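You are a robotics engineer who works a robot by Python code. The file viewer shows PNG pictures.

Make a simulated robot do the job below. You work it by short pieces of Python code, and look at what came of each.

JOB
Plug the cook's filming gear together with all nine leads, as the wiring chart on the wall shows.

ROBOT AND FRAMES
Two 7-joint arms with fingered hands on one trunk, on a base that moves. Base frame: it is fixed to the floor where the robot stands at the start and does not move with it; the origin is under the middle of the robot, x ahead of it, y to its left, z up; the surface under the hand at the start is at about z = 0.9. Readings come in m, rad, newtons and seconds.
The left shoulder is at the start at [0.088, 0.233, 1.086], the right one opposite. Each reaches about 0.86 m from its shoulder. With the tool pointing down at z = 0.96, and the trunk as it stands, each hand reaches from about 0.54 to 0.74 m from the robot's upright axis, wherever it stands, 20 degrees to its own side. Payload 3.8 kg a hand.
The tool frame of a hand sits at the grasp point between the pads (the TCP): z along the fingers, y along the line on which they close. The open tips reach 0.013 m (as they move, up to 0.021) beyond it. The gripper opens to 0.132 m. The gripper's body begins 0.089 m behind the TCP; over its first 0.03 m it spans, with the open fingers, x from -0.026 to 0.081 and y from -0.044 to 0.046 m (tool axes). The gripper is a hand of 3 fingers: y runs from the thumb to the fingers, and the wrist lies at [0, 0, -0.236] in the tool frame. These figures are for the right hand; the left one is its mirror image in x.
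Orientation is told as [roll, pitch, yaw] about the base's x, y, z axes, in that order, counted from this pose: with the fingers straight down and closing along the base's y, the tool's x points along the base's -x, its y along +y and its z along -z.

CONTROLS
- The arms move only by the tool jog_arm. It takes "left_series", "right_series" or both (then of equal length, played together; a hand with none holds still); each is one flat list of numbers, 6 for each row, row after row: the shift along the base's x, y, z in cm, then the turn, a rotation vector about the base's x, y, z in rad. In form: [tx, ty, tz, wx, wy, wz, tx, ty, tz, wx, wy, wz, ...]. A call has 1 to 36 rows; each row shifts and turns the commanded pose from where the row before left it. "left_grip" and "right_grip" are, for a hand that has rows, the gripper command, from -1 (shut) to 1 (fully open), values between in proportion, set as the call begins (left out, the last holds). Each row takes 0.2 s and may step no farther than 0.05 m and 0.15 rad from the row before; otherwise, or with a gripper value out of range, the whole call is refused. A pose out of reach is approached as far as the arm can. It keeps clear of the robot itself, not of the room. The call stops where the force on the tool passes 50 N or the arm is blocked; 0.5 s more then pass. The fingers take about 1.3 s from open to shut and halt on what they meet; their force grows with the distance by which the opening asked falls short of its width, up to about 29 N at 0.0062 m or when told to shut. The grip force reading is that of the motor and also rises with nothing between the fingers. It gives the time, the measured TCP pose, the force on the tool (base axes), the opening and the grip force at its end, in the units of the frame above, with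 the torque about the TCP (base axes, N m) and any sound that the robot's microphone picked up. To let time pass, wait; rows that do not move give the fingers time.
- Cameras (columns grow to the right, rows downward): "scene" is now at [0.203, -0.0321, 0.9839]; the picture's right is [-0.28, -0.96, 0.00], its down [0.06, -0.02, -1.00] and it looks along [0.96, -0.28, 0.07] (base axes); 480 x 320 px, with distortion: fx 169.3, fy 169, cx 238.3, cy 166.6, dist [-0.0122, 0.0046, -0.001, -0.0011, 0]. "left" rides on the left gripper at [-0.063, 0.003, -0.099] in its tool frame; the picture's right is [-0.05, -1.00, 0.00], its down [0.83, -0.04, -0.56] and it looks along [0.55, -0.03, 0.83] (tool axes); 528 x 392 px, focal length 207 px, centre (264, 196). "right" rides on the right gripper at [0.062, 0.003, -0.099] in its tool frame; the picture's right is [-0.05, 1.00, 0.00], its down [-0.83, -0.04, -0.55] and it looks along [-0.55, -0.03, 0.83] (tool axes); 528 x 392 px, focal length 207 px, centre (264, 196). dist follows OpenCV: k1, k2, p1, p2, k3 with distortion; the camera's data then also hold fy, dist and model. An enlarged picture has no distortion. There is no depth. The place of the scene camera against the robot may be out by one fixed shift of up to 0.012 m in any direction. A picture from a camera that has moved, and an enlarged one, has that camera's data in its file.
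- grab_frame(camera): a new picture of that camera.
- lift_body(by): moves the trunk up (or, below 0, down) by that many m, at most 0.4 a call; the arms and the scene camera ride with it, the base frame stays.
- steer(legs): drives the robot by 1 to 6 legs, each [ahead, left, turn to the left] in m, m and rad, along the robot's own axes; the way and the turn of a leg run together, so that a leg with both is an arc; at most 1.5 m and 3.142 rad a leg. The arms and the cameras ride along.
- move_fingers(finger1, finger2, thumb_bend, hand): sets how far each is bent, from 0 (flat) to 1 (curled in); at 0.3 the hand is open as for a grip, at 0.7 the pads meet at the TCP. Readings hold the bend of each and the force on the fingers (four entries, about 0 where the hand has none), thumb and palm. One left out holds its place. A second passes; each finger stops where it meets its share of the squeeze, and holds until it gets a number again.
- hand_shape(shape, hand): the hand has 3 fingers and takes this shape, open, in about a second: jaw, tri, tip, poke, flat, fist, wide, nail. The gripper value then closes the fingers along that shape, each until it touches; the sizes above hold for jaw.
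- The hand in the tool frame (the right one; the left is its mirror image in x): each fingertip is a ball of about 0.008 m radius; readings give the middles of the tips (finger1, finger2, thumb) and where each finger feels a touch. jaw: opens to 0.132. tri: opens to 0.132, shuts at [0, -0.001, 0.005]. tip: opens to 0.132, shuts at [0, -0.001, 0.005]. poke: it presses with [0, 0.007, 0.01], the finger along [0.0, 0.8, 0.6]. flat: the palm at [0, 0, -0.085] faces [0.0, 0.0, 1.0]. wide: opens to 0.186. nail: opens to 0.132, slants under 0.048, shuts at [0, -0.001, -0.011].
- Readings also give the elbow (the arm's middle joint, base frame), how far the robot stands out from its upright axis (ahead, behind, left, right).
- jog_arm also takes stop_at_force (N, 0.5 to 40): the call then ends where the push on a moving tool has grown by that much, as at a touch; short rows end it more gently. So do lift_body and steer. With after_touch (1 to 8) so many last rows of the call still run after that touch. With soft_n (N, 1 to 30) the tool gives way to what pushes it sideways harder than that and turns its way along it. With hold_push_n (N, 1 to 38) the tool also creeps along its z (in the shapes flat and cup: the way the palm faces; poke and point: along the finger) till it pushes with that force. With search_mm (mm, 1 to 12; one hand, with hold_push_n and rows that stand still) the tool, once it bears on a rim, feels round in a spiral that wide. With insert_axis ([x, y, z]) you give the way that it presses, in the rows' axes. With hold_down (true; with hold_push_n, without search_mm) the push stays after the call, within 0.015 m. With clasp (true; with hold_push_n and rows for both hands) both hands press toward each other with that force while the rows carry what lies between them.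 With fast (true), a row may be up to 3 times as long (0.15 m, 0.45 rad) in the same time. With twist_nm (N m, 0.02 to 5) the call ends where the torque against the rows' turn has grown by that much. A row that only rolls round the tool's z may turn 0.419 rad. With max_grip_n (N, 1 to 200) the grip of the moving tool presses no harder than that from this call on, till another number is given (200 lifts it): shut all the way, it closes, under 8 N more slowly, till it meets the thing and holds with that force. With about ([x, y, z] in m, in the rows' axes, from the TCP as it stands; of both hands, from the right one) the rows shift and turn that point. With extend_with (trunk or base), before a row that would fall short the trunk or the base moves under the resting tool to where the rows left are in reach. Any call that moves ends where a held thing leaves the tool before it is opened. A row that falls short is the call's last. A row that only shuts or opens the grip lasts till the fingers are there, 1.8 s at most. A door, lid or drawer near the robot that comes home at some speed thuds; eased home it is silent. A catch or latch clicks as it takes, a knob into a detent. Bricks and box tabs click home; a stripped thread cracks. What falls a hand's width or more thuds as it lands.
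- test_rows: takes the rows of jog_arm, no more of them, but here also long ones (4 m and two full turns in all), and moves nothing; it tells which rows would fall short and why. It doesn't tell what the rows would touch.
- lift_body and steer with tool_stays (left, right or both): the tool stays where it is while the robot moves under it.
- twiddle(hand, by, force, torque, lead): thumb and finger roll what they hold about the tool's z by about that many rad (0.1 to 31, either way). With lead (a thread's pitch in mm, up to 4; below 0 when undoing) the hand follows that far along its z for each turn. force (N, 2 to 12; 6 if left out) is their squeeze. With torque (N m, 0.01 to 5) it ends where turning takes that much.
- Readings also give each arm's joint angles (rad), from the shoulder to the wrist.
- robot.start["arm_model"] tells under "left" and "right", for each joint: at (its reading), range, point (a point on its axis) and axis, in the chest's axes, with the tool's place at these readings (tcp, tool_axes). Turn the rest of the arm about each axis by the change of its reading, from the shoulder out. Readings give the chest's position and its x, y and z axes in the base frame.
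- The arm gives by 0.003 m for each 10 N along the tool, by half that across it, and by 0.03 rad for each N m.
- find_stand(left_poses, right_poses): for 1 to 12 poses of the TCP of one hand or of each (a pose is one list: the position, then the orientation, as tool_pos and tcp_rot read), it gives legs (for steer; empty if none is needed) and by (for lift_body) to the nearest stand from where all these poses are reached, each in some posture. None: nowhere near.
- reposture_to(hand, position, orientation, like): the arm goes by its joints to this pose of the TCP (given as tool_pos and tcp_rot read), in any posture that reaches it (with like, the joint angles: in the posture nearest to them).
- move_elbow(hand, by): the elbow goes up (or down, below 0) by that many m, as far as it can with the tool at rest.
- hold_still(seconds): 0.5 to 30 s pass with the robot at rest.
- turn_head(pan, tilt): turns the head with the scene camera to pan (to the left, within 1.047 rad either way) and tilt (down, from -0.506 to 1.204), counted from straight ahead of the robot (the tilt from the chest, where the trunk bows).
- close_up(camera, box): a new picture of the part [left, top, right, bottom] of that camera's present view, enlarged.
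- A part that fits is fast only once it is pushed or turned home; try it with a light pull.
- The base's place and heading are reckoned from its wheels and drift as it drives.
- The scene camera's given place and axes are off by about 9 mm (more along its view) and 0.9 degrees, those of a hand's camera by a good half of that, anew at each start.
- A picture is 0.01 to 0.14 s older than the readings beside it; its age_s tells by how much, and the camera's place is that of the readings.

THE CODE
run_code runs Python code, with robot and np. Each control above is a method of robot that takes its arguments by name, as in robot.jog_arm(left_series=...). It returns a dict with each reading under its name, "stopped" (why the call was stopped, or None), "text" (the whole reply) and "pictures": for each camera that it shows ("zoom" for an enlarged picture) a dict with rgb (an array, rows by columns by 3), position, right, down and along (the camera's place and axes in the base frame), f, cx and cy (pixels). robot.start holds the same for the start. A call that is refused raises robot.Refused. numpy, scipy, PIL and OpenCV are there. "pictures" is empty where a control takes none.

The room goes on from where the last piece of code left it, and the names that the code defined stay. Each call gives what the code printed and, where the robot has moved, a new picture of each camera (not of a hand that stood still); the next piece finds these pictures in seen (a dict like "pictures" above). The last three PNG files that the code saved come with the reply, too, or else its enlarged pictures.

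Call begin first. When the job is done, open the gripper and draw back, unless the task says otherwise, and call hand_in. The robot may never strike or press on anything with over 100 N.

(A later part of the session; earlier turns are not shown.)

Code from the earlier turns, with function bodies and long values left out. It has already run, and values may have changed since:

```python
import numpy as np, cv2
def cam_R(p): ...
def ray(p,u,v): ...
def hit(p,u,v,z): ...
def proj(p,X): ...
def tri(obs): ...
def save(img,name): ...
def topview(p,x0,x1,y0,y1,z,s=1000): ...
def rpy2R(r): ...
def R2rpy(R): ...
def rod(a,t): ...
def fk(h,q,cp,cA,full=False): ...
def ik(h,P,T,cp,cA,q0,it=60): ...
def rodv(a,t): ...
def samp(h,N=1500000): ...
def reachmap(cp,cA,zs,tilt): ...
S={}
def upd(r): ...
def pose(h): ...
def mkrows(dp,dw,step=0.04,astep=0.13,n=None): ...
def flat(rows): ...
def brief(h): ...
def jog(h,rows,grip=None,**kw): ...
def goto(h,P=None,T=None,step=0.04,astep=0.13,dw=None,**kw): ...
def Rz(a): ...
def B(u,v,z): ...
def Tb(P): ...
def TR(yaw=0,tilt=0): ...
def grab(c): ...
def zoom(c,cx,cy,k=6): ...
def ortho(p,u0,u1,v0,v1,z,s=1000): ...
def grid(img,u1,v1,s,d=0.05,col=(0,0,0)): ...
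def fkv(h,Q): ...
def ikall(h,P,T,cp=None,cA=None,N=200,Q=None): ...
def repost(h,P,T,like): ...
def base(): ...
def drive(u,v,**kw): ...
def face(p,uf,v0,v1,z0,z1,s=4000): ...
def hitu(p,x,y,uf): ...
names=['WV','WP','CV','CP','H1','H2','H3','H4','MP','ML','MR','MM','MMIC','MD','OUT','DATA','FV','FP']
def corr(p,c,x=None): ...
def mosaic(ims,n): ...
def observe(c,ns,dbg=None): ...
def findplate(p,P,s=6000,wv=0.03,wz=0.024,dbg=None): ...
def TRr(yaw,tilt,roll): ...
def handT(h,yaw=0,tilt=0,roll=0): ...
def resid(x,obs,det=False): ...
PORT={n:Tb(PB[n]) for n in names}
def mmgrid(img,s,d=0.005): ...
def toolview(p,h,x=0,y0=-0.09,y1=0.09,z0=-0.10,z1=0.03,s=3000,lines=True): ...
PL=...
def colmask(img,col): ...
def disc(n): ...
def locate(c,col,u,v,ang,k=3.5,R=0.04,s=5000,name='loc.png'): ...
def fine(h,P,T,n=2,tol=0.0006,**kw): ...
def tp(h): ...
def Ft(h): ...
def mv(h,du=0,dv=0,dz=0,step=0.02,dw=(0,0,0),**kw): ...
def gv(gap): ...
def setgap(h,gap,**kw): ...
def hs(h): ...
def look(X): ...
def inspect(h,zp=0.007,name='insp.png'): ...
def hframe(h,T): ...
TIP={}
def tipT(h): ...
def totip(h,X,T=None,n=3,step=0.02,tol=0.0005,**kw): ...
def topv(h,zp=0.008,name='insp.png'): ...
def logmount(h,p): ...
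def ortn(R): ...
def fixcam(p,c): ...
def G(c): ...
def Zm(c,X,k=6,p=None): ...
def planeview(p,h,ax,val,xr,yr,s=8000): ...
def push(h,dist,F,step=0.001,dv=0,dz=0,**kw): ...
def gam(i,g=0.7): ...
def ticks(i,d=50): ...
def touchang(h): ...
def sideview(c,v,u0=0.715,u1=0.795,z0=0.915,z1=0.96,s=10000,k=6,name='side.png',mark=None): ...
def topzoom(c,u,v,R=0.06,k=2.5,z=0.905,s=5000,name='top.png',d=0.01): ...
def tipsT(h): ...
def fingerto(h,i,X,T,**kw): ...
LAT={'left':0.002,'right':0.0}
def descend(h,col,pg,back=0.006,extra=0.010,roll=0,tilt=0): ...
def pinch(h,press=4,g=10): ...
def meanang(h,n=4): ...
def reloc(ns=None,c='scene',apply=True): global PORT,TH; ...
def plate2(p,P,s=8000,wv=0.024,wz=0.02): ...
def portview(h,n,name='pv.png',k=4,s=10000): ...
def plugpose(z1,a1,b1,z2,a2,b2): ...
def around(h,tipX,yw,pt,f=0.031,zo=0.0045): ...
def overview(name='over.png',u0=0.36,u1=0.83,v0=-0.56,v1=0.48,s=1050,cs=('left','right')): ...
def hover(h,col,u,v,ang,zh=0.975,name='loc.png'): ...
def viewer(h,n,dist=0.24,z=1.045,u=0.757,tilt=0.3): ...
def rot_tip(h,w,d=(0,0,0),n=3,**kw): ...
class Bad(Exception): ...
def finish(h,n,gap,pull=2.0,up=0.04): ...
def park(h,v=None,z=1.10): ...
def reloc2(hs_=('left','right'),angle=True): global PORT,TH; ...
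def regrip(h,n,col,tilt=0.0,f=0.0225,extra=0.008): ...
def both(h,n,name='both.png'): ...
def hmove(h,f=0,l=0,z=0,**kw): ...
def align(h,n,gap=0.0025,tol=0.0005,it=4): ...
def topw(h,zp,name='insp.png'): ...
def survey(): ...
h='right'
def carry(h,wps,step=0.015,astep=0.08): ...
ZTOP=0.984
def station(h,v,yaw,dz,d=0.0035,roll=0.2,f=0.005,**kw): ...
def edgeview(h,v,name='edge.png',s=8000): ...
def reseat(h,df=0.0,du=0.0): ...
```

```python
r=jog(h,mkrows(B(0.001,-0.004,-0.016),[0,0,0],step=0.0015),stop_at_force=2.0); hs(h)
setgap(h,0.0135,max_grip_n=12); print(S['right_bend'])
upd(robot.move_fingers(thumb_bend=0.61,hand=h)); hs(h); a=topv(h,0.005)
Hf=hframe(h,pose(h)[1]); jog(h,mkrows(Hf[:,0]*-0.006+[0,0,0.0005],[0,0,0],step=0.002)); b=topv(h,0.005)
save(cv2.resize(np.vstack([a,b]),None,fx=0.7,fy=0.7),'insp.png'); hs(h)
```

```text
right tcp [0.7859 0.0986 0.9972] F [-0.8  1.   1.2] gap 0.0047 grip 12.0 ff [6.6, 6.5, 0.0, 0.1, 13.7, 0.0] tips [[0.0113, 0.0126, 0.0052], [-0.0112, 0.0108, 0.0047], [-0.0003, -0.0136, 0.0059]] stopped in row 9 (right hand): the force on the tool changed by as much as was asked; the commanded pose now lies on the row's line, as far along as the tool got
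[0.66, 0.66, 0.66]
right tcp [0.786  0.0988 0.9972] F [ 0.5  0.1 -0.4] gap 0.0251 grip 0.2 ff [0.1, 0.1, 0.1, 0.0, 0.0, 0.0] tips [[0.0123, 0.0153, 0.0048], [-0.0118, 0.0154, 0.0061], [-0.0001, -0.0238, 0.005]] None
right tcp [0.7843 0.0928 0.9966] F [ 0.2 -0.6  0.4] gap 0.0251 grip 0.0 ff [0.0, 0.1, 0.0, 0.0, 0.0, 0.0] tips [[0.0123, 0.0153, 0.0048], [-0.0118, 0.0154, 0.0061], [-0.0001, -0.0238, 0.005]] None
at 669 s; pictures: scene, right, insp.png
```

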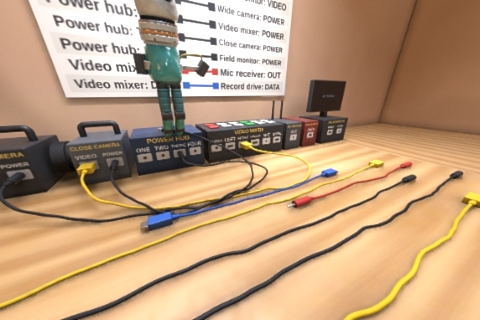

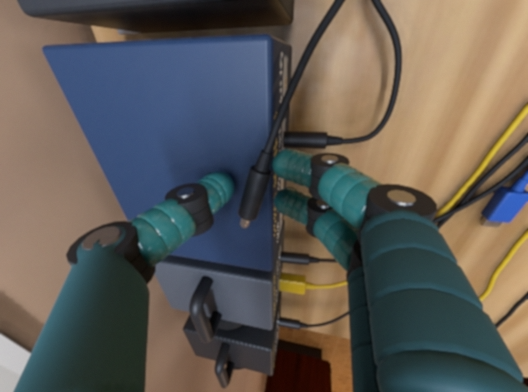

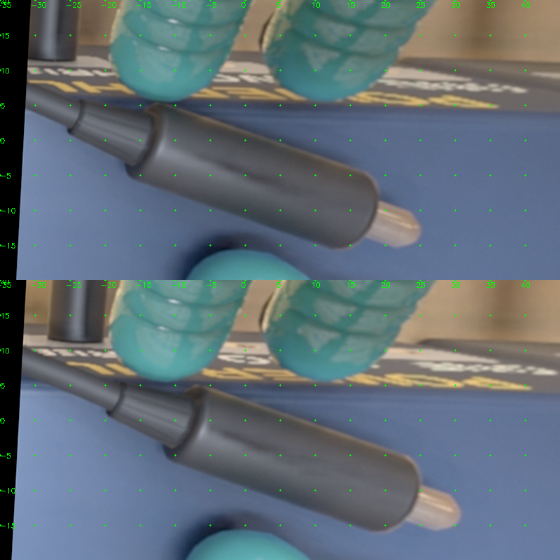

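```python
upd(robot.move_fingers(thumb_bend=0.655,hand=h))
r=jog(h,mkrows([0,0,-0.005],[0,0,0],step=0.001),stop_at_force=2.5); hs(h); b=topv(h,0.005)
r=jog(h,[[0]*6],grip=-1,max_grip_n=12)
mv(h,dz=0.012,step=0.005); print(meanang(h,5)); hs(h); c=topv(h,0.005); save(cv2.resize(np.vstack([b,c]),None,fx=0.7,fy=0.7),'insp.png')
```

```text
right tcp [0.7858 0.0932 0.9959] F [1.  0.3 0.5] gap 0.0182 grip 0.2 ff [0.1, 0.0, 0.0, 0.1, 1.0, 0.1] tips [[0.0123, 0.0153, 0.0048], [-0.0118, 0.0154, 0.0061], [0.0009, -0.0162, 0.0036]] stopped in row 5 (right hand): the force on the tool changed by as much as was asked; the commanded pose now lies on the row's line, as far along as the tool got
[-12.  -0.  -2.]
right tcp [0.7854 0.0932 1.0067] F [-0.7 -0.7 -0.1] gap 0.0075 grip 11.9 ff [5.5, 5.4, 0.0, 0.0, 10.5, 0.0] tips [[0.0123, 0.0122, 0.0052], [-0.0116, 0.0099, 0.005], [0.0001, -0.0111, 0.004]] None
at 675 s; pictures: scene, right, insp.png
```

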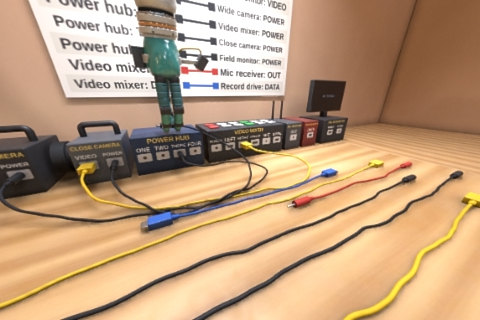

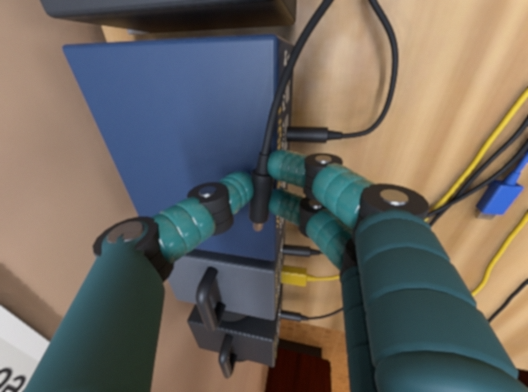

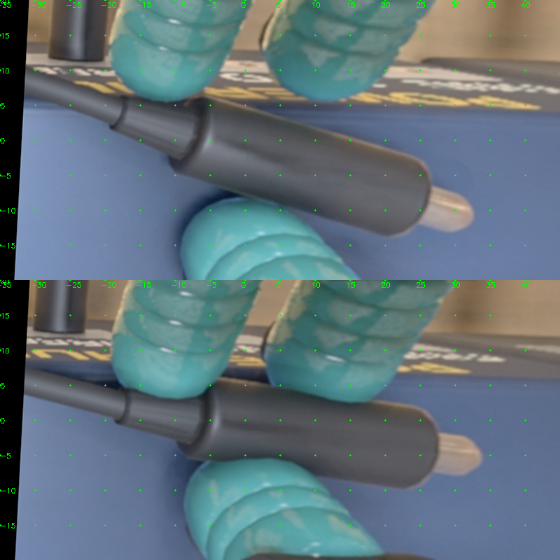

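```python
TIP[h]=dict(o=np.array([0.0325,-0.0048,0.0045]),T=handT(h,0.12,0.0))
r=jog(h,[[0]*6],grip=-1,max_grip_n=15)
carry(h,[(0.715,0.11,1.015,1.4),(0.70,0.145,0.985,0.5)])
totip(h,PORT['H1']+[-0.025,0,0.012],n=1,step=0.01,astep=0.08)
viewer('left','H1',0.25)
totip(h,PORT['H1']+[-0.007,0,0],n=2,stop_at_force=3); print(meanang(h,3)); hs(h); d=both(h,'H1'); brief(h)
```

```text
at [0.715 0.11  1.017] F [ 0.3  0.1 -0.5] gap 0.0074 [-7.0, 4.0, 8.0]
at [0.701 0.145 0.985] F [ 0.6 -0.5  0.7] gap 0.0074 [-26.0, 2.0, -3.0]
[-15.   2.   3.]
right tcp [0.7427 0.1577 0.9429] F [-0.1  0.1 -0.1] gap 0.0074 grip 14.9 ff [6.3, 7.5, 0.0, 0.0, 13.4, 0.0] tips [[0.012, 0.0111, 0.005], [-0.0116, 0.0099, 0.005], [0.0001, -0.0111, 0.004]] None
plate [0.7823 0.1547 0.9393] w 0.0275 hole-tip mm [ 7.2 -1.5  0.8]
right p [ 0.7558 -0.0722  0.9429] rot [-0.003, 0.008, -0.182] F [-0.1, 0.1, -0.1] gap 0.0074 q [1.808, 0.389, -1.653, 0.857, 1.911, -1.382, -0.909] stop None
at 692 s; pictures: scene, right, left, both.png
```

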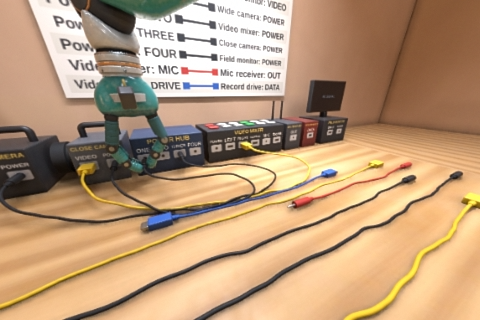

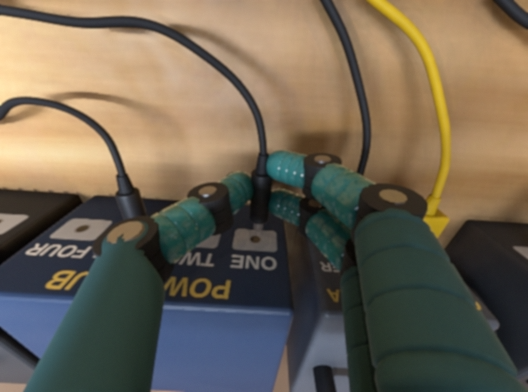

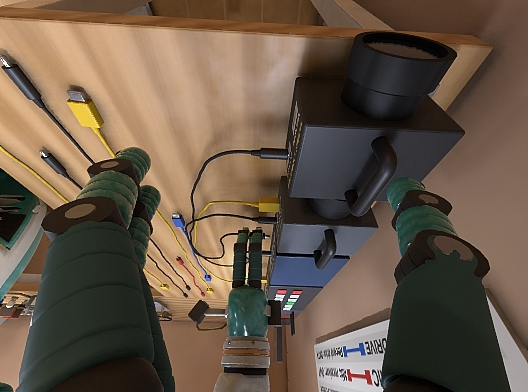

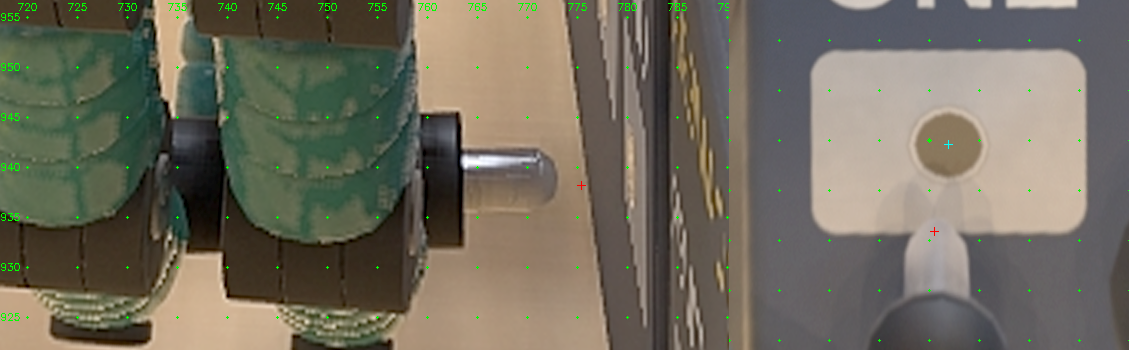

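```python
TIP[h]['o']=np.array([0.0325,-0.005,0.0046])
def align(h,n,gap=0.003,tol=0.0005,it=5):
    for i in range(it):
        upd(robot.hold_still(seconds=0.5)); d=portview(h,n,None)
        if d is None: raise Bad('no plate')
        e=d-[gap,0,0]
        if abs(e[1])<tol and abs(e[2])<tol+0.0002 and abs(e[0])<0.002: return d
        if np.linalg.norm(e)>0.009: raise Bad('far off')
        if i==it-1: return d
        if abs(e[0])<0.0015: e[0]=0
        r=mv(h,*(e*(1 if i==0 else 0.7)),stop_at_force=3)
        if r['stopped']: raise Bad('touch while aligning')
def home(h,n,dist,F=16,g=22):
    both(h,n,None); a=both.img
    jog(h,[[0]*6],grip=-1,max_grip_n=g)
    r=push(h,dist,F); print(touchang(h)); hs(h); both(h,n,None); save(np.vstack([a,both.img]),'both.png'); return r.get('heard')
align(h,'H1',0.0035); print(home(h,'H1',0.017))
```

```text
plate [0.7823 0.1547 0.9393] w 0.0275 hole-tip mm [ 7.2 -1.3  0.9]
plate [0.7823 0.1546 0.9394] w 0.0275 hole-tip mm [ 3.5 -0.3 -0.6]
plate [0.7823 0.1546 0.9394] w 0.0275 hole-tip mm [ 3.5 -0.4 -0.6]
moved [12.3  1.9 -2.2] F [-10.9  -1.9   0.3] gap 0.0066  ['heard: snap']
[-8.0, 1.0, 2.0]
right tcp [0.7586 0.1577 0.9425] F [-10.9  -1.9   0.3] gap 0.0066 grip 22.1 ff [9.9, 10.2, 0.1, 0.0, 21.7, 0.1] tips [[0.0109, 0.0112, 0.0047], [-0.0116, 0.0099, 0.005], [-0.0001, -0.0112, 0.0041]] None
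plate [0.7823 0.1562 0.9367] w 0.028 hole-tip mm [-8.8 -0.2 -0.6]
snap
at 705 s; pictures: scene, right, both.png
```

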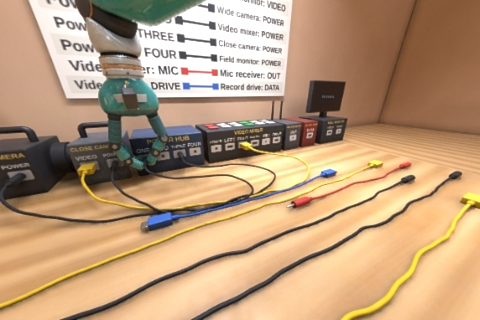

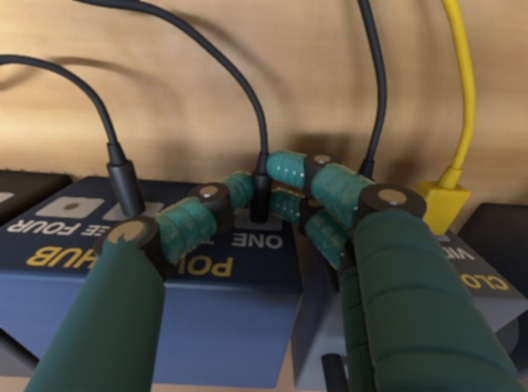

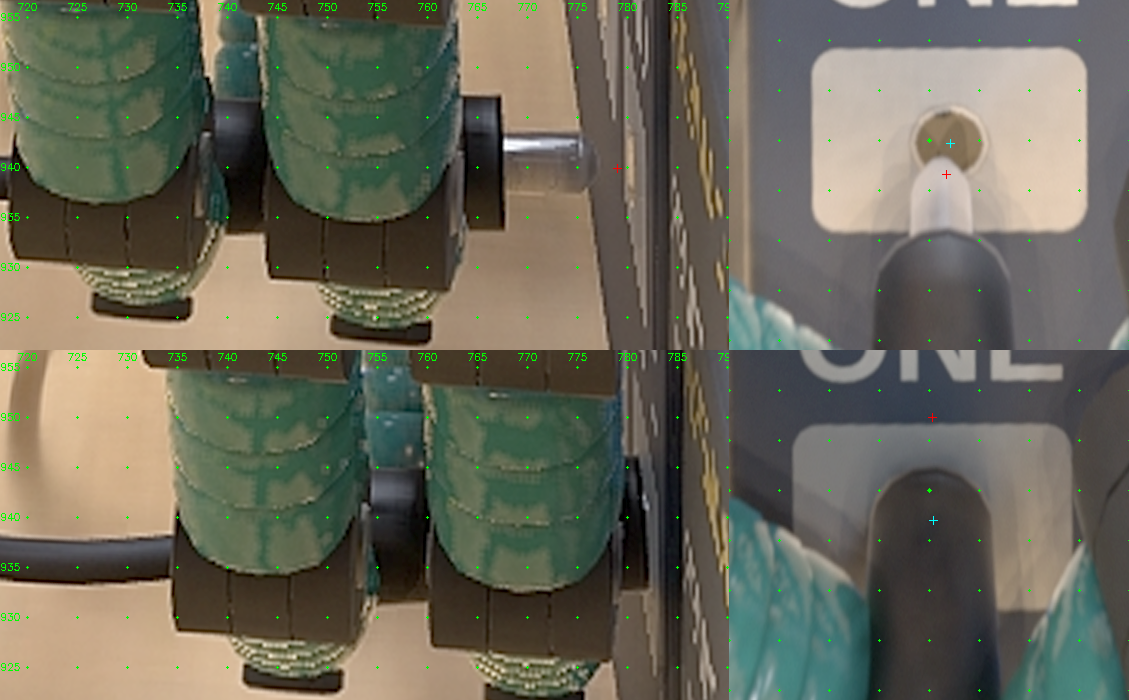

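```python
finish('right','H1',0.022)
park('right'); park('left')
goto('left',B(0.60,0.22,1.06),handT('left',0,-0.3)); goto('right',B(0.60,-0.14,1.06),handT('right',0,-0.3)); upd(robot.hold_still(seconds=0.5)); overview(u0=0.46,u1=0.8,v0=-0.4,v1=0.4,s=1400)
```

```text
-6.4  -4.8  -3.5  -1.4  -0.9  1.9  4.8  [ 4.8 -0.2 -0.7]
right tcp [0.7574 0.1563 0.9429] F [ 0.5 -0.9  0.3] gap 0.0217 grip 0.1 ff [0.0, 0.0, 0.0, 0.2, 0.0, 0.0] tips [[0.0122, 0.0189, 0.0046], [-0.0125, 0.0187, 0.0048], [0.0001, -0.0211, 0.0046]] None
plate [0.7823 0.1547 0.9402] w 0.0274 hole-tip mm [ -5.8  -0.6 -38. ]
at 725 s; pictures: scene, right, left, both.png, over.png
```

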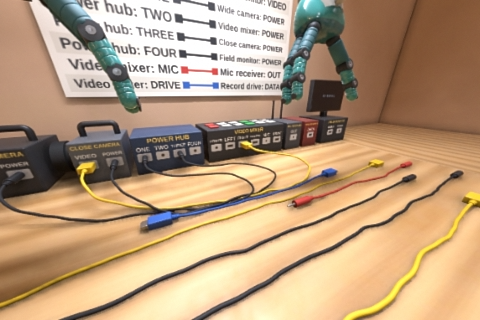

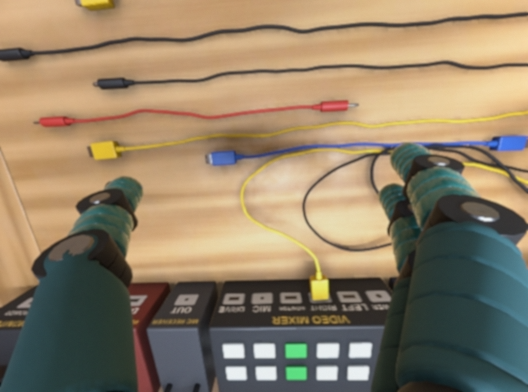

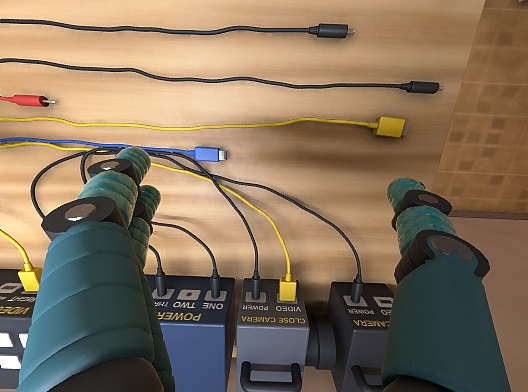

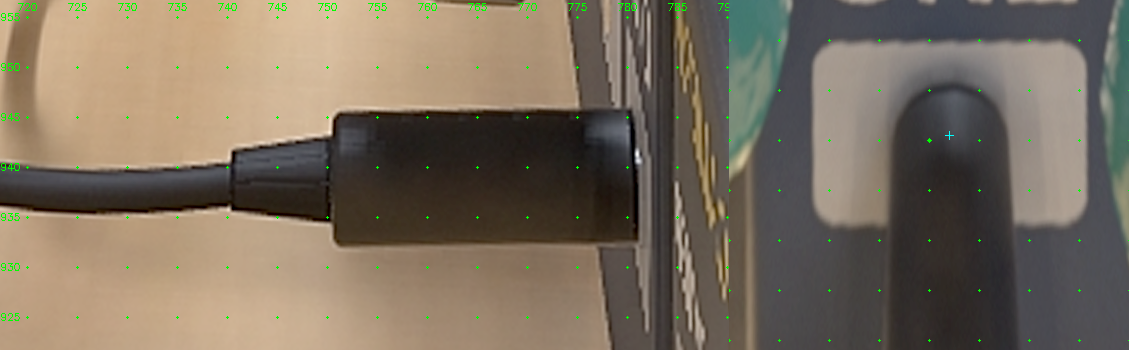

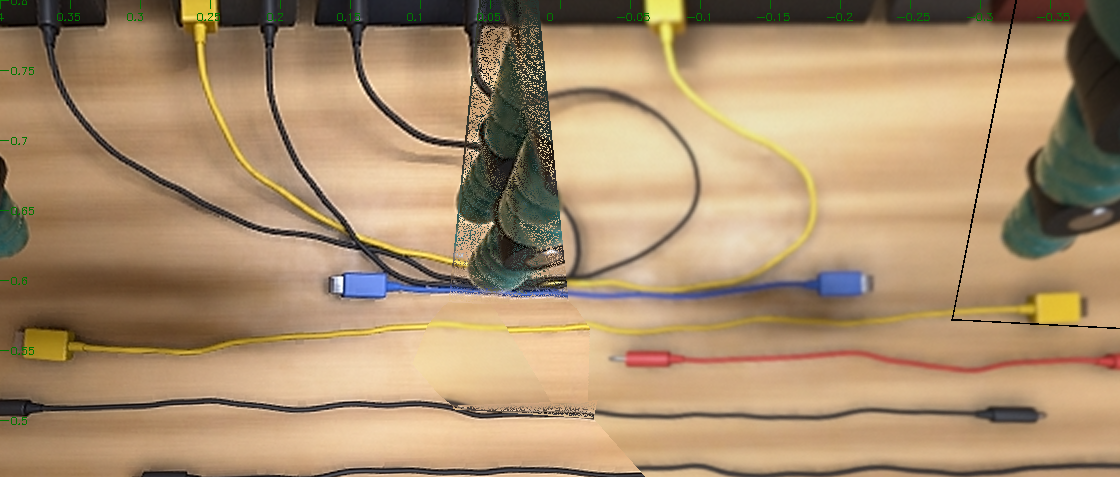

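```python
park('left',v=0.45)
h='right'
goto(h,B(0.585,0.14,1.0),handT(h,0)); upd(robot.hold_still(seconds=0.5))
pg=locate(h,'blue',0.597,0.14,np.pi/2,k=2.5)
def drag(h,u,v,du,dv,ztop=0.910,yaw=0,F=3):
    i=1
    upd(robot.move_fingers(finger1=0.9,finger2=0.3,thumb_bend=0.0,hand=h)); upd(robot.hold_still(seconds=0.7))
    T=handT(h,yaw)
    fingerto(h,i,[u,v,ztop+0.035],T,n=1); fingerto(h,i,[u,v,ztop+0.016],T,n=2,stop_at_force=3); print(tipsT(h))
    r=jog(h,mkrows([0,0,-0.012],[0,0,0],step=0.001),stop_at_force=2); print(r['stopped'],tipsT(h)[i])
    jog(h,[[0]*6]*3,hold_push_n=F); hs(h)
    r=jog(h,mkrows(B(du,dv,0),[0,0,0],step=0.003),hold_push_n=F); hs(h)
    mv(h,dz=0.06,step=0.01); upd(robot.hand_shape(shape='jaw',hand=h))
drag(h,pg[0],pg[1]+0.004,-0.002,0.045)
goto(h,B(0.585,0.17,0.99),handT(h,0)); upd(robot.hold_still(seconds=0.5)); topzoom(h,0.6,0.17,0.06,2,s=4000)
```

```text
plug [0.5996 0.1391 1.5708] size 0.033 0.0184
[[ 0.5737  0.0507  0.9548]
 [ 0.598   0.1431  0.9255]
 [ 0.5848 -0.0313  0.9403]]
stopped in row 12 (right hand): the force on the tool changed by as much as was asked; the commanded pose now lies on the row's line, as far along as the tool got [0.6002 0.1429 0.9193]
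right tcp [0.5881 0.0686 0.9233] F [-0.9 -0.4  3.7] gap 0.0687 grip 1.9 ff [0.0, 3.2, 0.0, 0.1, 0.0, 0.0] tips [[0.0119, -0.018, -0.0248], [-0.0121, 0.0743, 0.0052], [0.0006, -0.1001, -0.0107]] None
right tcp [0.5858 0.1125 0.921 ] F [-0.  -0.3  0.5] gap 0.0688 grip 0.1 ff [0.0, 0.1, 0.1, 0.0, 0.1, 0.0] tips [[0.0119, -0.018, -0.0248], [-0.0122, 0.0749, 0.005], [-0.0003, -0.0995, -0.0127]] None
at 746 s; pictures: scene, right, left, loc.png, top.png
```

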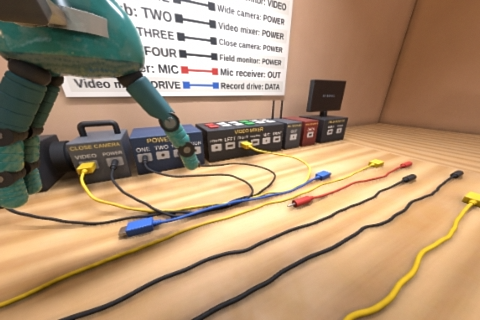

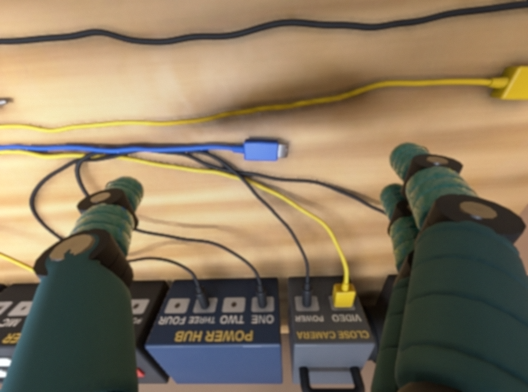

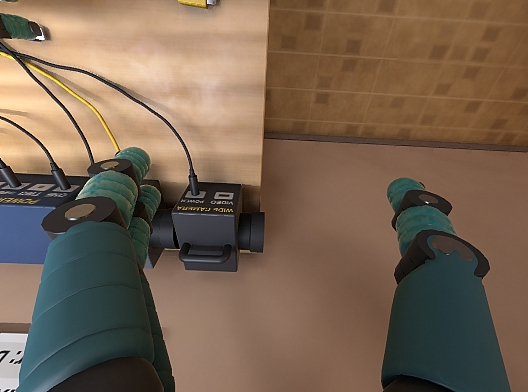

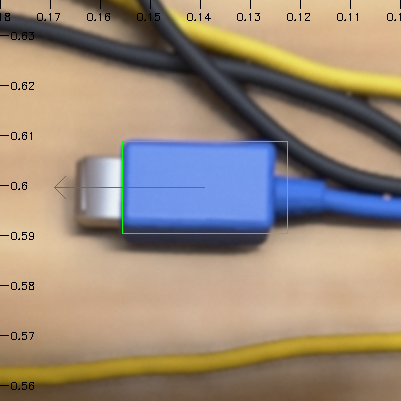

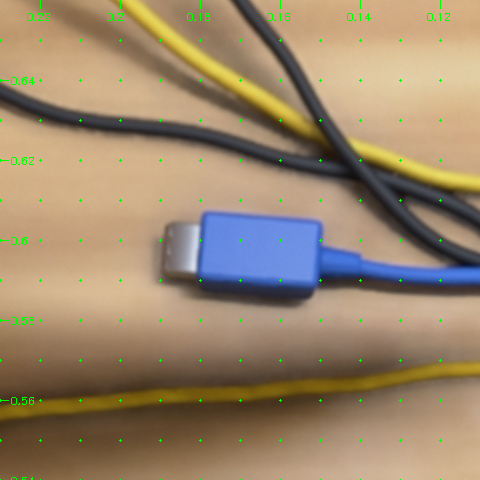

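```python
drag(h,0.5955,0.159,-0.004,0.032,F=5)
pg=hover(h,'blue',0.592,0.192,np.pi/2); brief(h)
```

```text
[[ 0.5706  0.0683  0.9578]
 [ 0.5941  0.1608  0.9275]
 [ 0.5836 -0.0142  0.9442]]
stopped in row 11 (right hand): the force on the tool changed by as much as was asked; the commanded pose now lies on the row's line, as far along as the tool got [0.5956 0.1608 0.9181]
right tcp [0.5843 0.0861 0.9224] F [ 0.1 -0.4  4.6] gap 0.0691 grip 2.4 ff [0.0, 4.6, 0.1, 0.0, 0.0, 0.1] tips [[0.0124, -0.0185, -0.0255], [-0.0117, 0.0749, 0.0047], [-0.0001, -0.1011, -0.0116]] None
right tcp [0.5789 0.1207 0.92  ] F [0.3 0.7 0.4] gap 0.0689 grip 0.6 ff [0.1, 1.0, 0.0, 0.0, 0.1, 0.0] tips [[0.0124, -0.0185, -0.0255], [-0.0121, 0.0759, 0.0051], [-0.0007, -0.0999, -0.0109]] None
plug [0.5941 0.1706 1.4731] size 0.034 0.0173
right p [ 0.6195 -0.0062  0.9755] rot [-0.005, -0.002, 1.266] F [0.4, -0.9, 0.2] gap 0.1311 q [1.841, 0.642, -1.501, 1.681, 1.763, -1.377, -1.752] stop None
at 764 s; pictures: scene, right, loc.png
```

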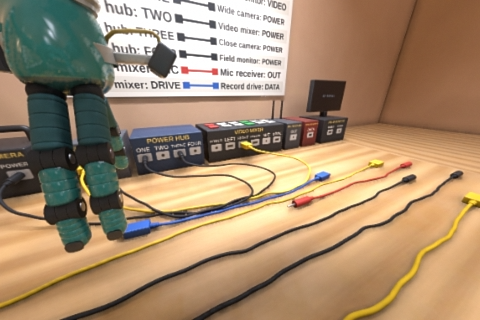

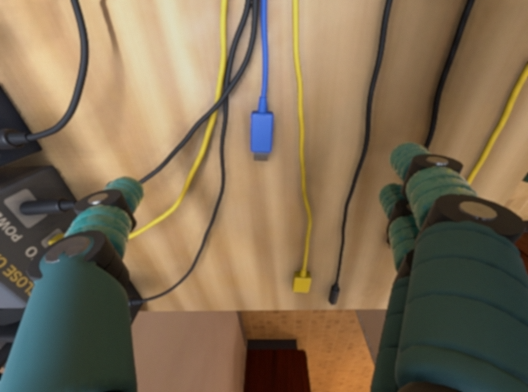

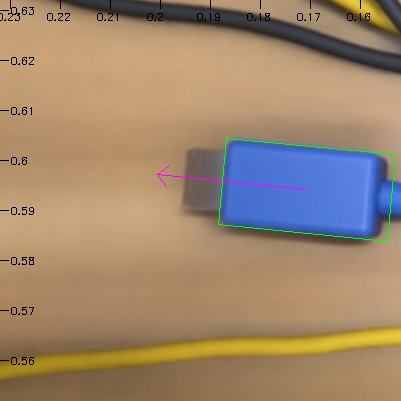

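```python
descend(h,'blue',np.array([0.594,0.1715,1.473]),back=0.004,extra=0.005); a=topv(h,0.008)
```

```text
touch z 0.9142999999999999 True err [-0.0005 -0.001 ]
right tcp [0.5916 0.1667 0.9143] F [-0.   0.1 -0.4] gap 0.0216 grip 0.1 ff [0.0, 0.3, 0.0, 0.0, 0.1, 0.0] tips [[0.012, 0.0195, 0.0044], [-0.012, 0.0194, 0.0048], [0.0, -0.02, 0.0043]] stopped in row 10 (right hand): the force on the tool changed by as much as was asked; the commanded pose now lies on the row's line, as far along as the tool got
at 772 s; pictures: scene, right, insp.png
```

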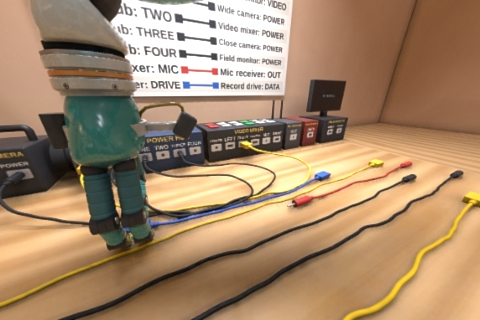

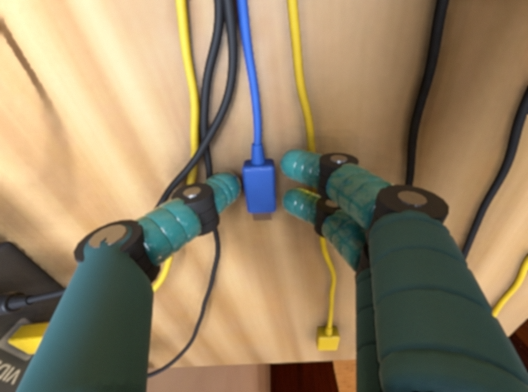

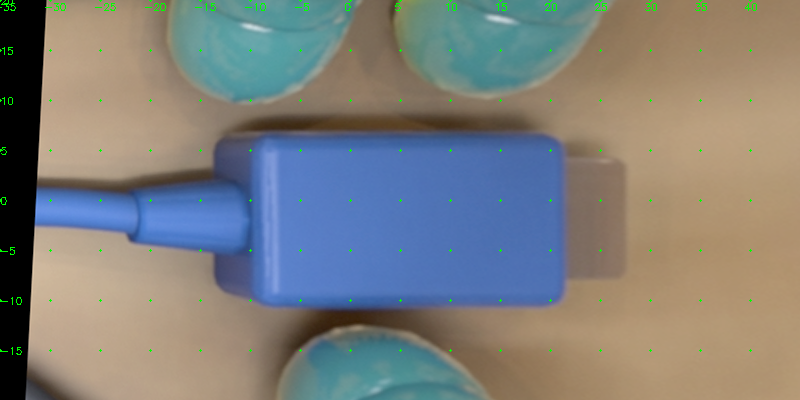

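```python
PL['blue'].update(h=0.011,tip=0.009)
pinch(h,3,12)
mv(h,dz=0.04,step=0.008); r=jog(h,[[0]*6],grip=-1,max_grip_n=16); print(meanang(h,2)); hs(h)
carry(h,[(0.62,0.14,0.975,0.7),(0.66,0.07,0.98,-0.3),(0.69,-0.05,0.98,-1.0),(0.70,-0.19,0.975,-0.9)])
upd(robot.turn_head(pan=-0.7,tilt=0.4)); a=topv(h,0.008)
```

```text
pressed [0.5915 0.1668 0.9141] [-0.4 -0.2  3.6]
right tcp [0.5943 0.1676 0.9142] F [ 0.1 -0.7  1.9] gap 0.0141 grip 12.2 ff [5.7, 5.6, 0.1, 0.0, 9.9, 0.1] tips [[0.0121, 0.0144, 0.0047], [-0.012, 0.014, 0.0057], [-0.0003, -0.0163, 0.004]] None
[17.0, 15.0, 19.0]
[  4. -11.   2.]
right tcp [0.5912 0.1692 0.9526] F [-0.5  0.2 -0.4] gap 0.0143 grip 16.0 ff [6.9, 6.7, 0.0, 0.1, 13.7, 0.1] tips [[0.0118, 0.0131, 0.0046], [-0.012, 0.014, 0.0057], [-0.0002, -0.0145, 0.0041]] None
at [0.624 0.138 0.976] F [0.6 0.4 0.6] gap 0.0143 [4.0, -7.0, 2.0]
at [0.659 0.071 0.979] F [ 0.2 -1.  -0.2] gap 0.0143 [8.0, -11.0, 3.0]
at [ 0.69  -0.051  0.981] F [ 0.5 -0.5 -0.1] gap 0.0142 [0.0, 5.0, -9.0]
at [ 0.699 -0.187  0.973] F [ 0.2  0.1 -0.3] gap 0.0142 [-5.0, 3.0, -6.0]
at 789 s; pictures: scene, right, insp.png
```

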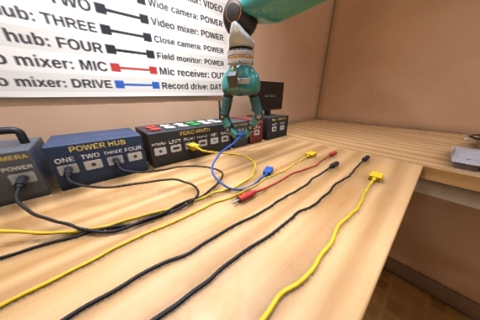

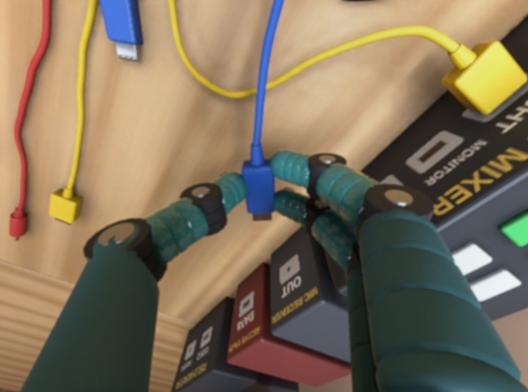

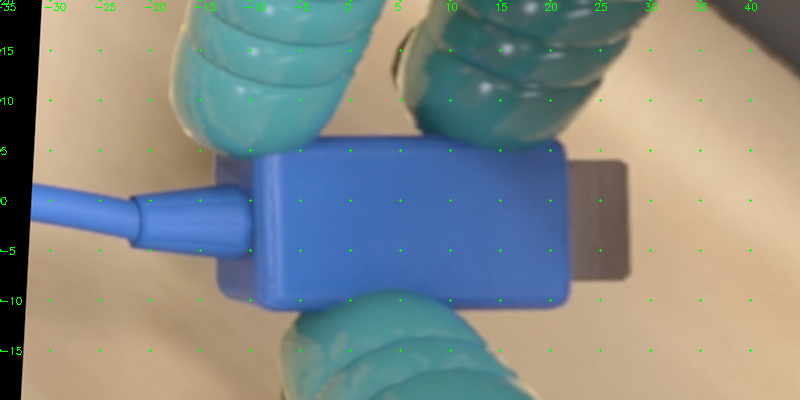

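```python
TIP[h]=dict(o=np.array([0.027,-0.002,0.0087]),T=handT(h,0.0,0.0))
totip(h,PORT['MD']+[-0.025,0,0.012],n=1,step=0.01,astep=0.08)
viewer('left','MD',0.36)
totip(h,PORT['MD']+[-0.006,0,0],n=2,stop_at_force=3); upd(robot.hold_still(seconds=0.5)); hs(h); d=both(h,'MD'); brief(h)
```

```text
right tcp [ 0.7502 -0.1961  0.9472] F [0.1 0.1 0.2] gap 0.0142 grip 16.5 ff [7.1, 6.7, 0.0, 0.1, 13.7, 0.1] tips [[0.0118, 0.0131, 0.0046], [-0.0111, 0.0128, 0.0051], [0.0, -0.0149, 0.0045]] None
plate [ 0.7823 -0.1968  0.9374] w 0.028 hole-tip mm [ 5.4  1.3 -1.5]
right p [ 0.6569 -0.412   0.9472] rot [0.001, -0.002, -0.304] F [0.1, 0.1, 0.2] gap 0.0142 q [1.632, 1.066, -1.609, 1.018, 1.862, -1.382, -1.321] stop None
at 799 s; pictures: scene, right, left, both.png
```

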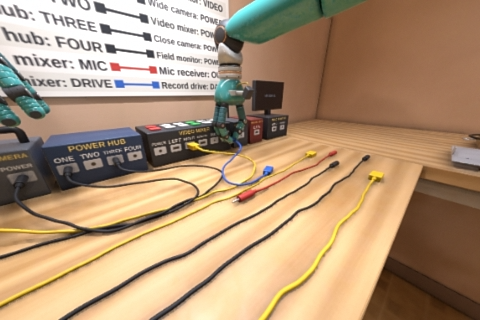

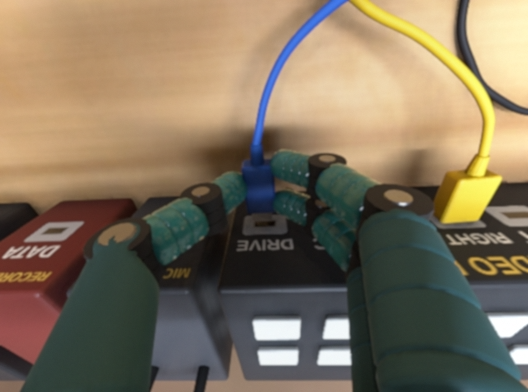

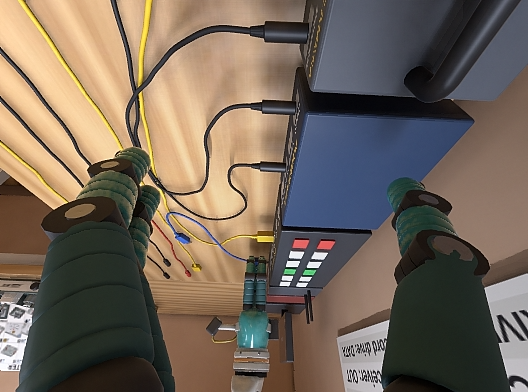

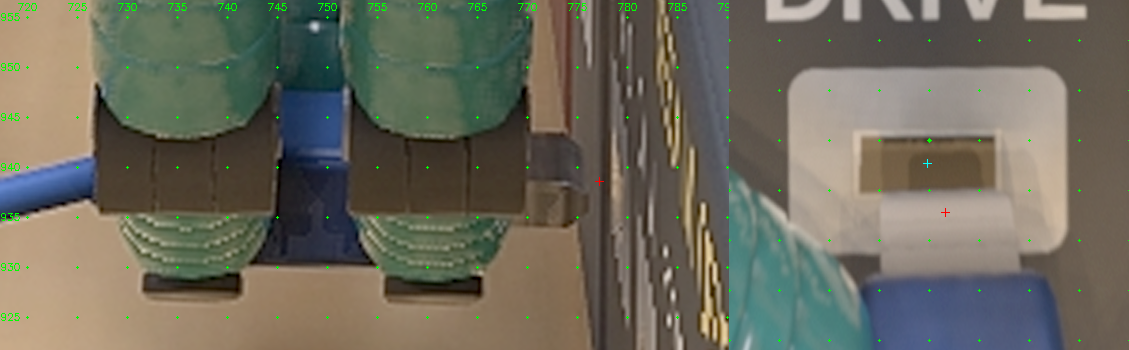

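```python
for n in names: PORT[n]=PORT[n]+[-0.002,0,0]
def stage1(h,n,col,gap=0.0028,F=8,openg=0.005):
    align(h,n,gap); both(h,n,None); a=both.img
    r=push(h,gap+0.008,F); both(h,n,None); b=both.img; hs(h)
    save(np.vstack([a,b]),'both.png'); return a,b
def stage2(h,n,col,openg=0.005,back=0.004,down=0.003,tilt=0.08):
    mv(h,-0.0005,0,0)
    setgap(h,PL[col]['w']+openg); hs(h)
    r=jog(h,mkrows(B(-back,0,-down),B(0,-tilt,0),n=4),stop_at_force=3); upd(robot.hold_still(seconds=0.5)); hs(h)
    both(h,n); topv(h,0.0045)
stage1(h,'MD','blue')
```

```text
plate [ 0.7803 -0.1967  0.9396] w 0.0272 hole-tip mm [3.4 1.3 0.7]
plate [ 0.7803 -0.1965  0.9392] w 0.0274 hole-tip mm [ 4.6  0.1 -0.8]
plate [ 0.7803 -0.1967  0.9394] w 0.0275 hole-tip mm [ 3.6 -0.7  0. ]
plate [ 0.7803 -0.1973  0.9399] w 0.0274 hole-tip mm [ 2.6 -0.1  0.3]
plate [ 0.7803 -0.1973  0.9399] w 0.0274 hole-tip mm [ 2.6 -0.1  0.3]
moved [6.3 0.5 0.9] F [-7.8  0.6  0. ] gap 0.0138  []
no plate; map-tip mm [-4.5 -0.9 -0.1]
right tcp [ 0.7574 -0.1941  0.9487] F [-7.8  0.6  0. ] gap 0.0138 grip 15.4 ff [7.2, 7.2, 0.0, 0.0, 13.8, 0.0] tips [[0.0118, 0.0131, 0.0046], [-0.0111, 0.0128, 0.0051], [0.0, -0.0149, 0.0045]] None
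at 805 s; pictures: scene, right, both.png
```

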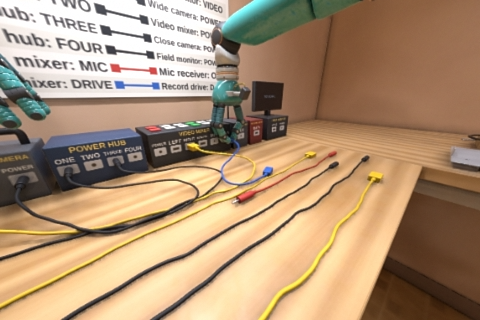

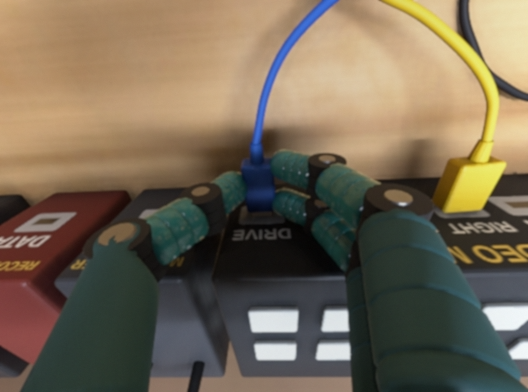

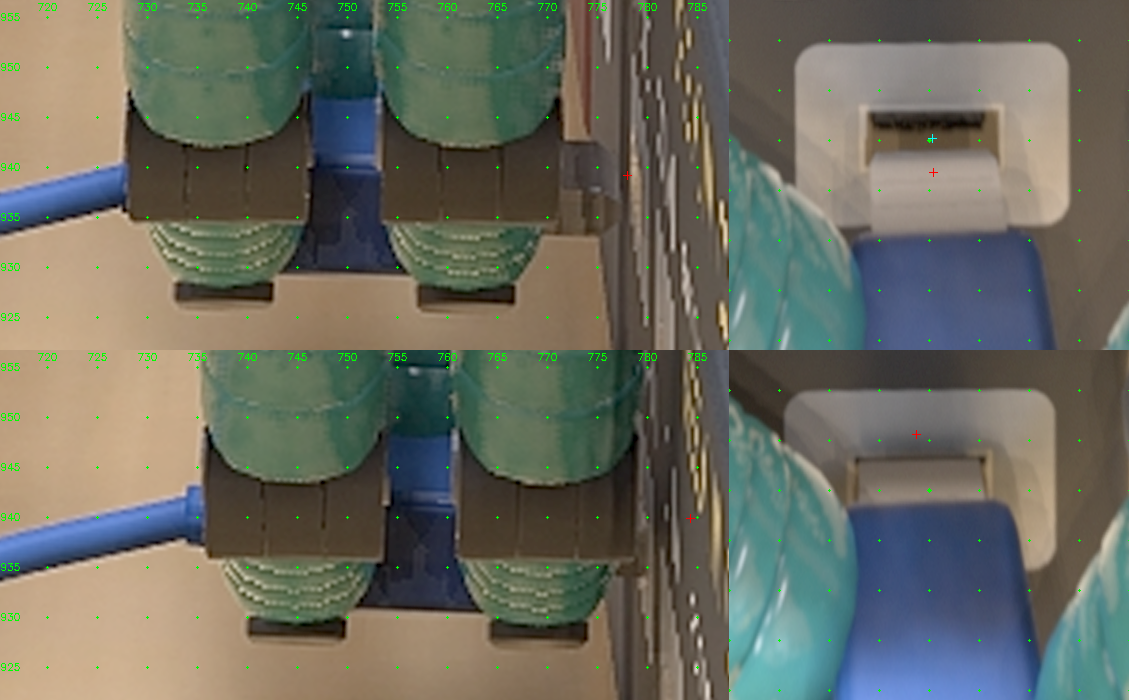

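```python
def unload(h,lim=-1.5):
    f=Ft(h)
    for i in range(8):
        if f[0]>lim: break
        r=jog(h,mkrows(B(max(f[0]*0.0003,-0.002),0,0),[0,0,0],n=1)+[[0]*6]*2); f=Tb(r[h+'_mean force'])
    print('unloaded',f.round(1))
def stage2(h,n,col,openg=0.005,back=0.004,down=0.003,tilt=0.08):
    unload(h)
    setgap(h,PL[col]['w']+openg); hs(h)
    r=jog(h,mkrows(B(-back,0,-down),B(0,-tilt,0),n=4),stop_at_force=3); upd(robot.hold_still(seconds=0.5)); hs(h)
    both(h,n); topv(h,0.0045)
stage2(h,'MD','blue')
```

```text
unloaded [ 0.5  1.1 -1.4]
right tcp [ 0.7567 -0.1955  0.9501] F [-0.1 -0.4 -0.6] gap 0.0192 grip 0.1 ff [0.1, 0.1, 0.0, 0.1, 0.1, 0.0] tips [[0.0122, 0.0166, 0.0047], [-0.0123, 0.0172, 0.0053], [0.0001, -0.0187, 0.0043]] None
right tcp [ 0.7527 -0.1941  0.9452] F [-0.6 -0.3 -0.1] gap 0.0216 grip 0.0 ff [0.0, 0.1, 0.0, 0.0, 0.0, 0.0] tips [[0.0119, 0.018, 0.0055], [-0.0117, 0.0201, 0.0048], [-0.0001, -0.0202, 0.004]] None
plate [ 0.7803 -0.1962  0.9401] w 0.0274 hole-tip mm [ 0.4 -0.3  1.1]
at 810 s; pictures: scene, right, both.png, insp.png
```

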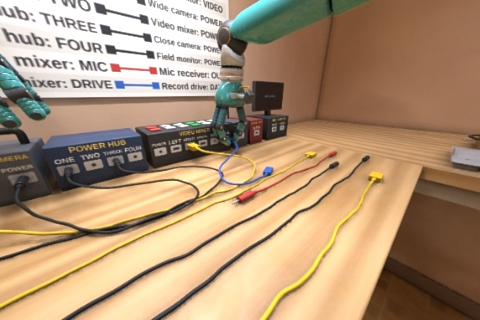

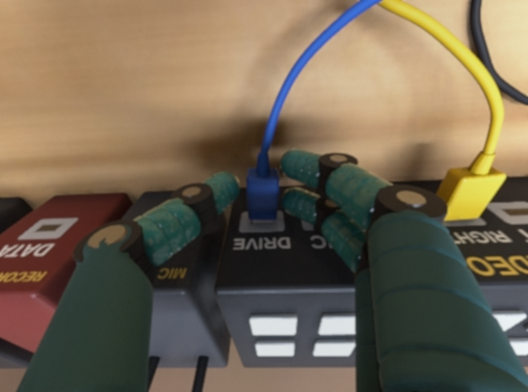

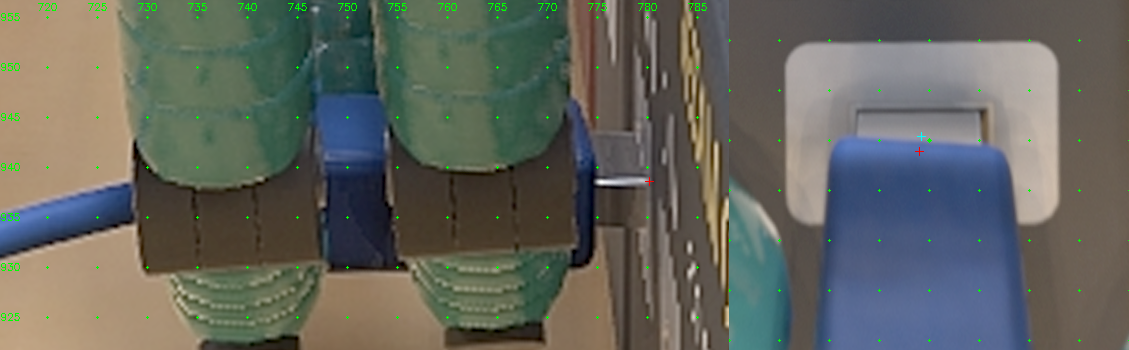

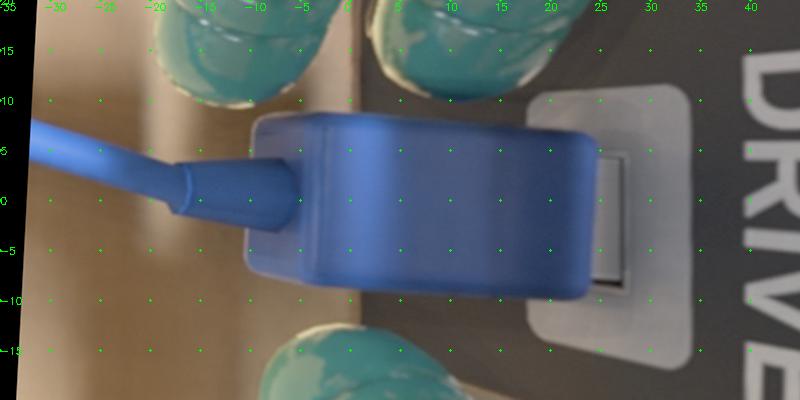

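```python
def stage3(h,n,col,dist=0.011,F=19,g=20):
    jog(h,[[0]*6],grip=-1,max_grip_n=g); hs(h); r=push(h,dist,F); hs(h)
    if r.get('heard')!='snap': both(h,n); raise Bad('no snap')
stage3(h,'MD','blue'); finish(h,'MD',0.025)
park('right'); park('left'); drive(0.168,-0.03)
goto('left',B(0.68,0.12,1.06),handT('left',0)); goto('right',B(0.68,-0.33,1.05),handT('right',0)); upd(robot.hold_still(seconds=0.5)); reloc2()
goto(h,B(0.60,-0.17,1.02),handT(h,0,-0.2)); upd(robot.turn_head(pan=-0.3,tilt=0.55)); topzoom(h,0.6,-0.16,0.09,1.5,s=3500)
```

```text
right tcp [ 0.7522 -0.1934  0.9449] F [-0.6  0.1 -0.7] gap 0.0124 grip 20.0 ff [8.0, 9.6, 0.0, 0.0, 16.7, 0.0] tips [[0.0123, 0.013, 0.005], [-0.0119, 0.0139, 0.0048], [0.0001, -0.0144, 0.0033]] None
moved [ 5.1  0.2 -0.4] F [-17.1   2.6   0.4] gap 0.0128  ['heard: snap']
right tcp [ 0.7572 -0.1932  0.9445] F [-17.1   2.6   0.4] gap 0.0128 grip 20.0 ff [15.5, 10.5, 0.1, 0.0, 17.5, 0.1] tips [[0.0123, 0.013, 0.005], [-0.0119, 0.0139, 0.0048], [0.0004, -0.0127, 0.003]] None
-11.7  -8.7  -3.3  -2.0  0.5  2.4  [2.4 1.7 0.4]
right tcp [ 0.7561 -0.195   0.9463] F [-0.5  1.1  0.4] gap 0.026 grip 0.1 ff [0.0, 0.0, 0.1, 0.1, 0.0, 0.0] tips [[0.0117, 0.0218, 0.0046], [-0.0117, 0.0208, 0.0054], [-0.0003, -0.0222, 0.0036]] None
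plate [ 0.7803 -0.1974  0.9418] w 0.0274 hole-tip mm [ -0.9   0.2 -38.5]
base [ 0.1678 -0.0344  0.0024] None
reloc2 ['H2', 'H4', 'DATA', 'OUT', 'FV'] dTH 0.0056 off [ 0.002 -0.008 -0.   ] res 0.0025 base [ 0.1675 -0.0354 -0.0032]
at 839 s; pictures: scene, right, left, both.png, top.png
```

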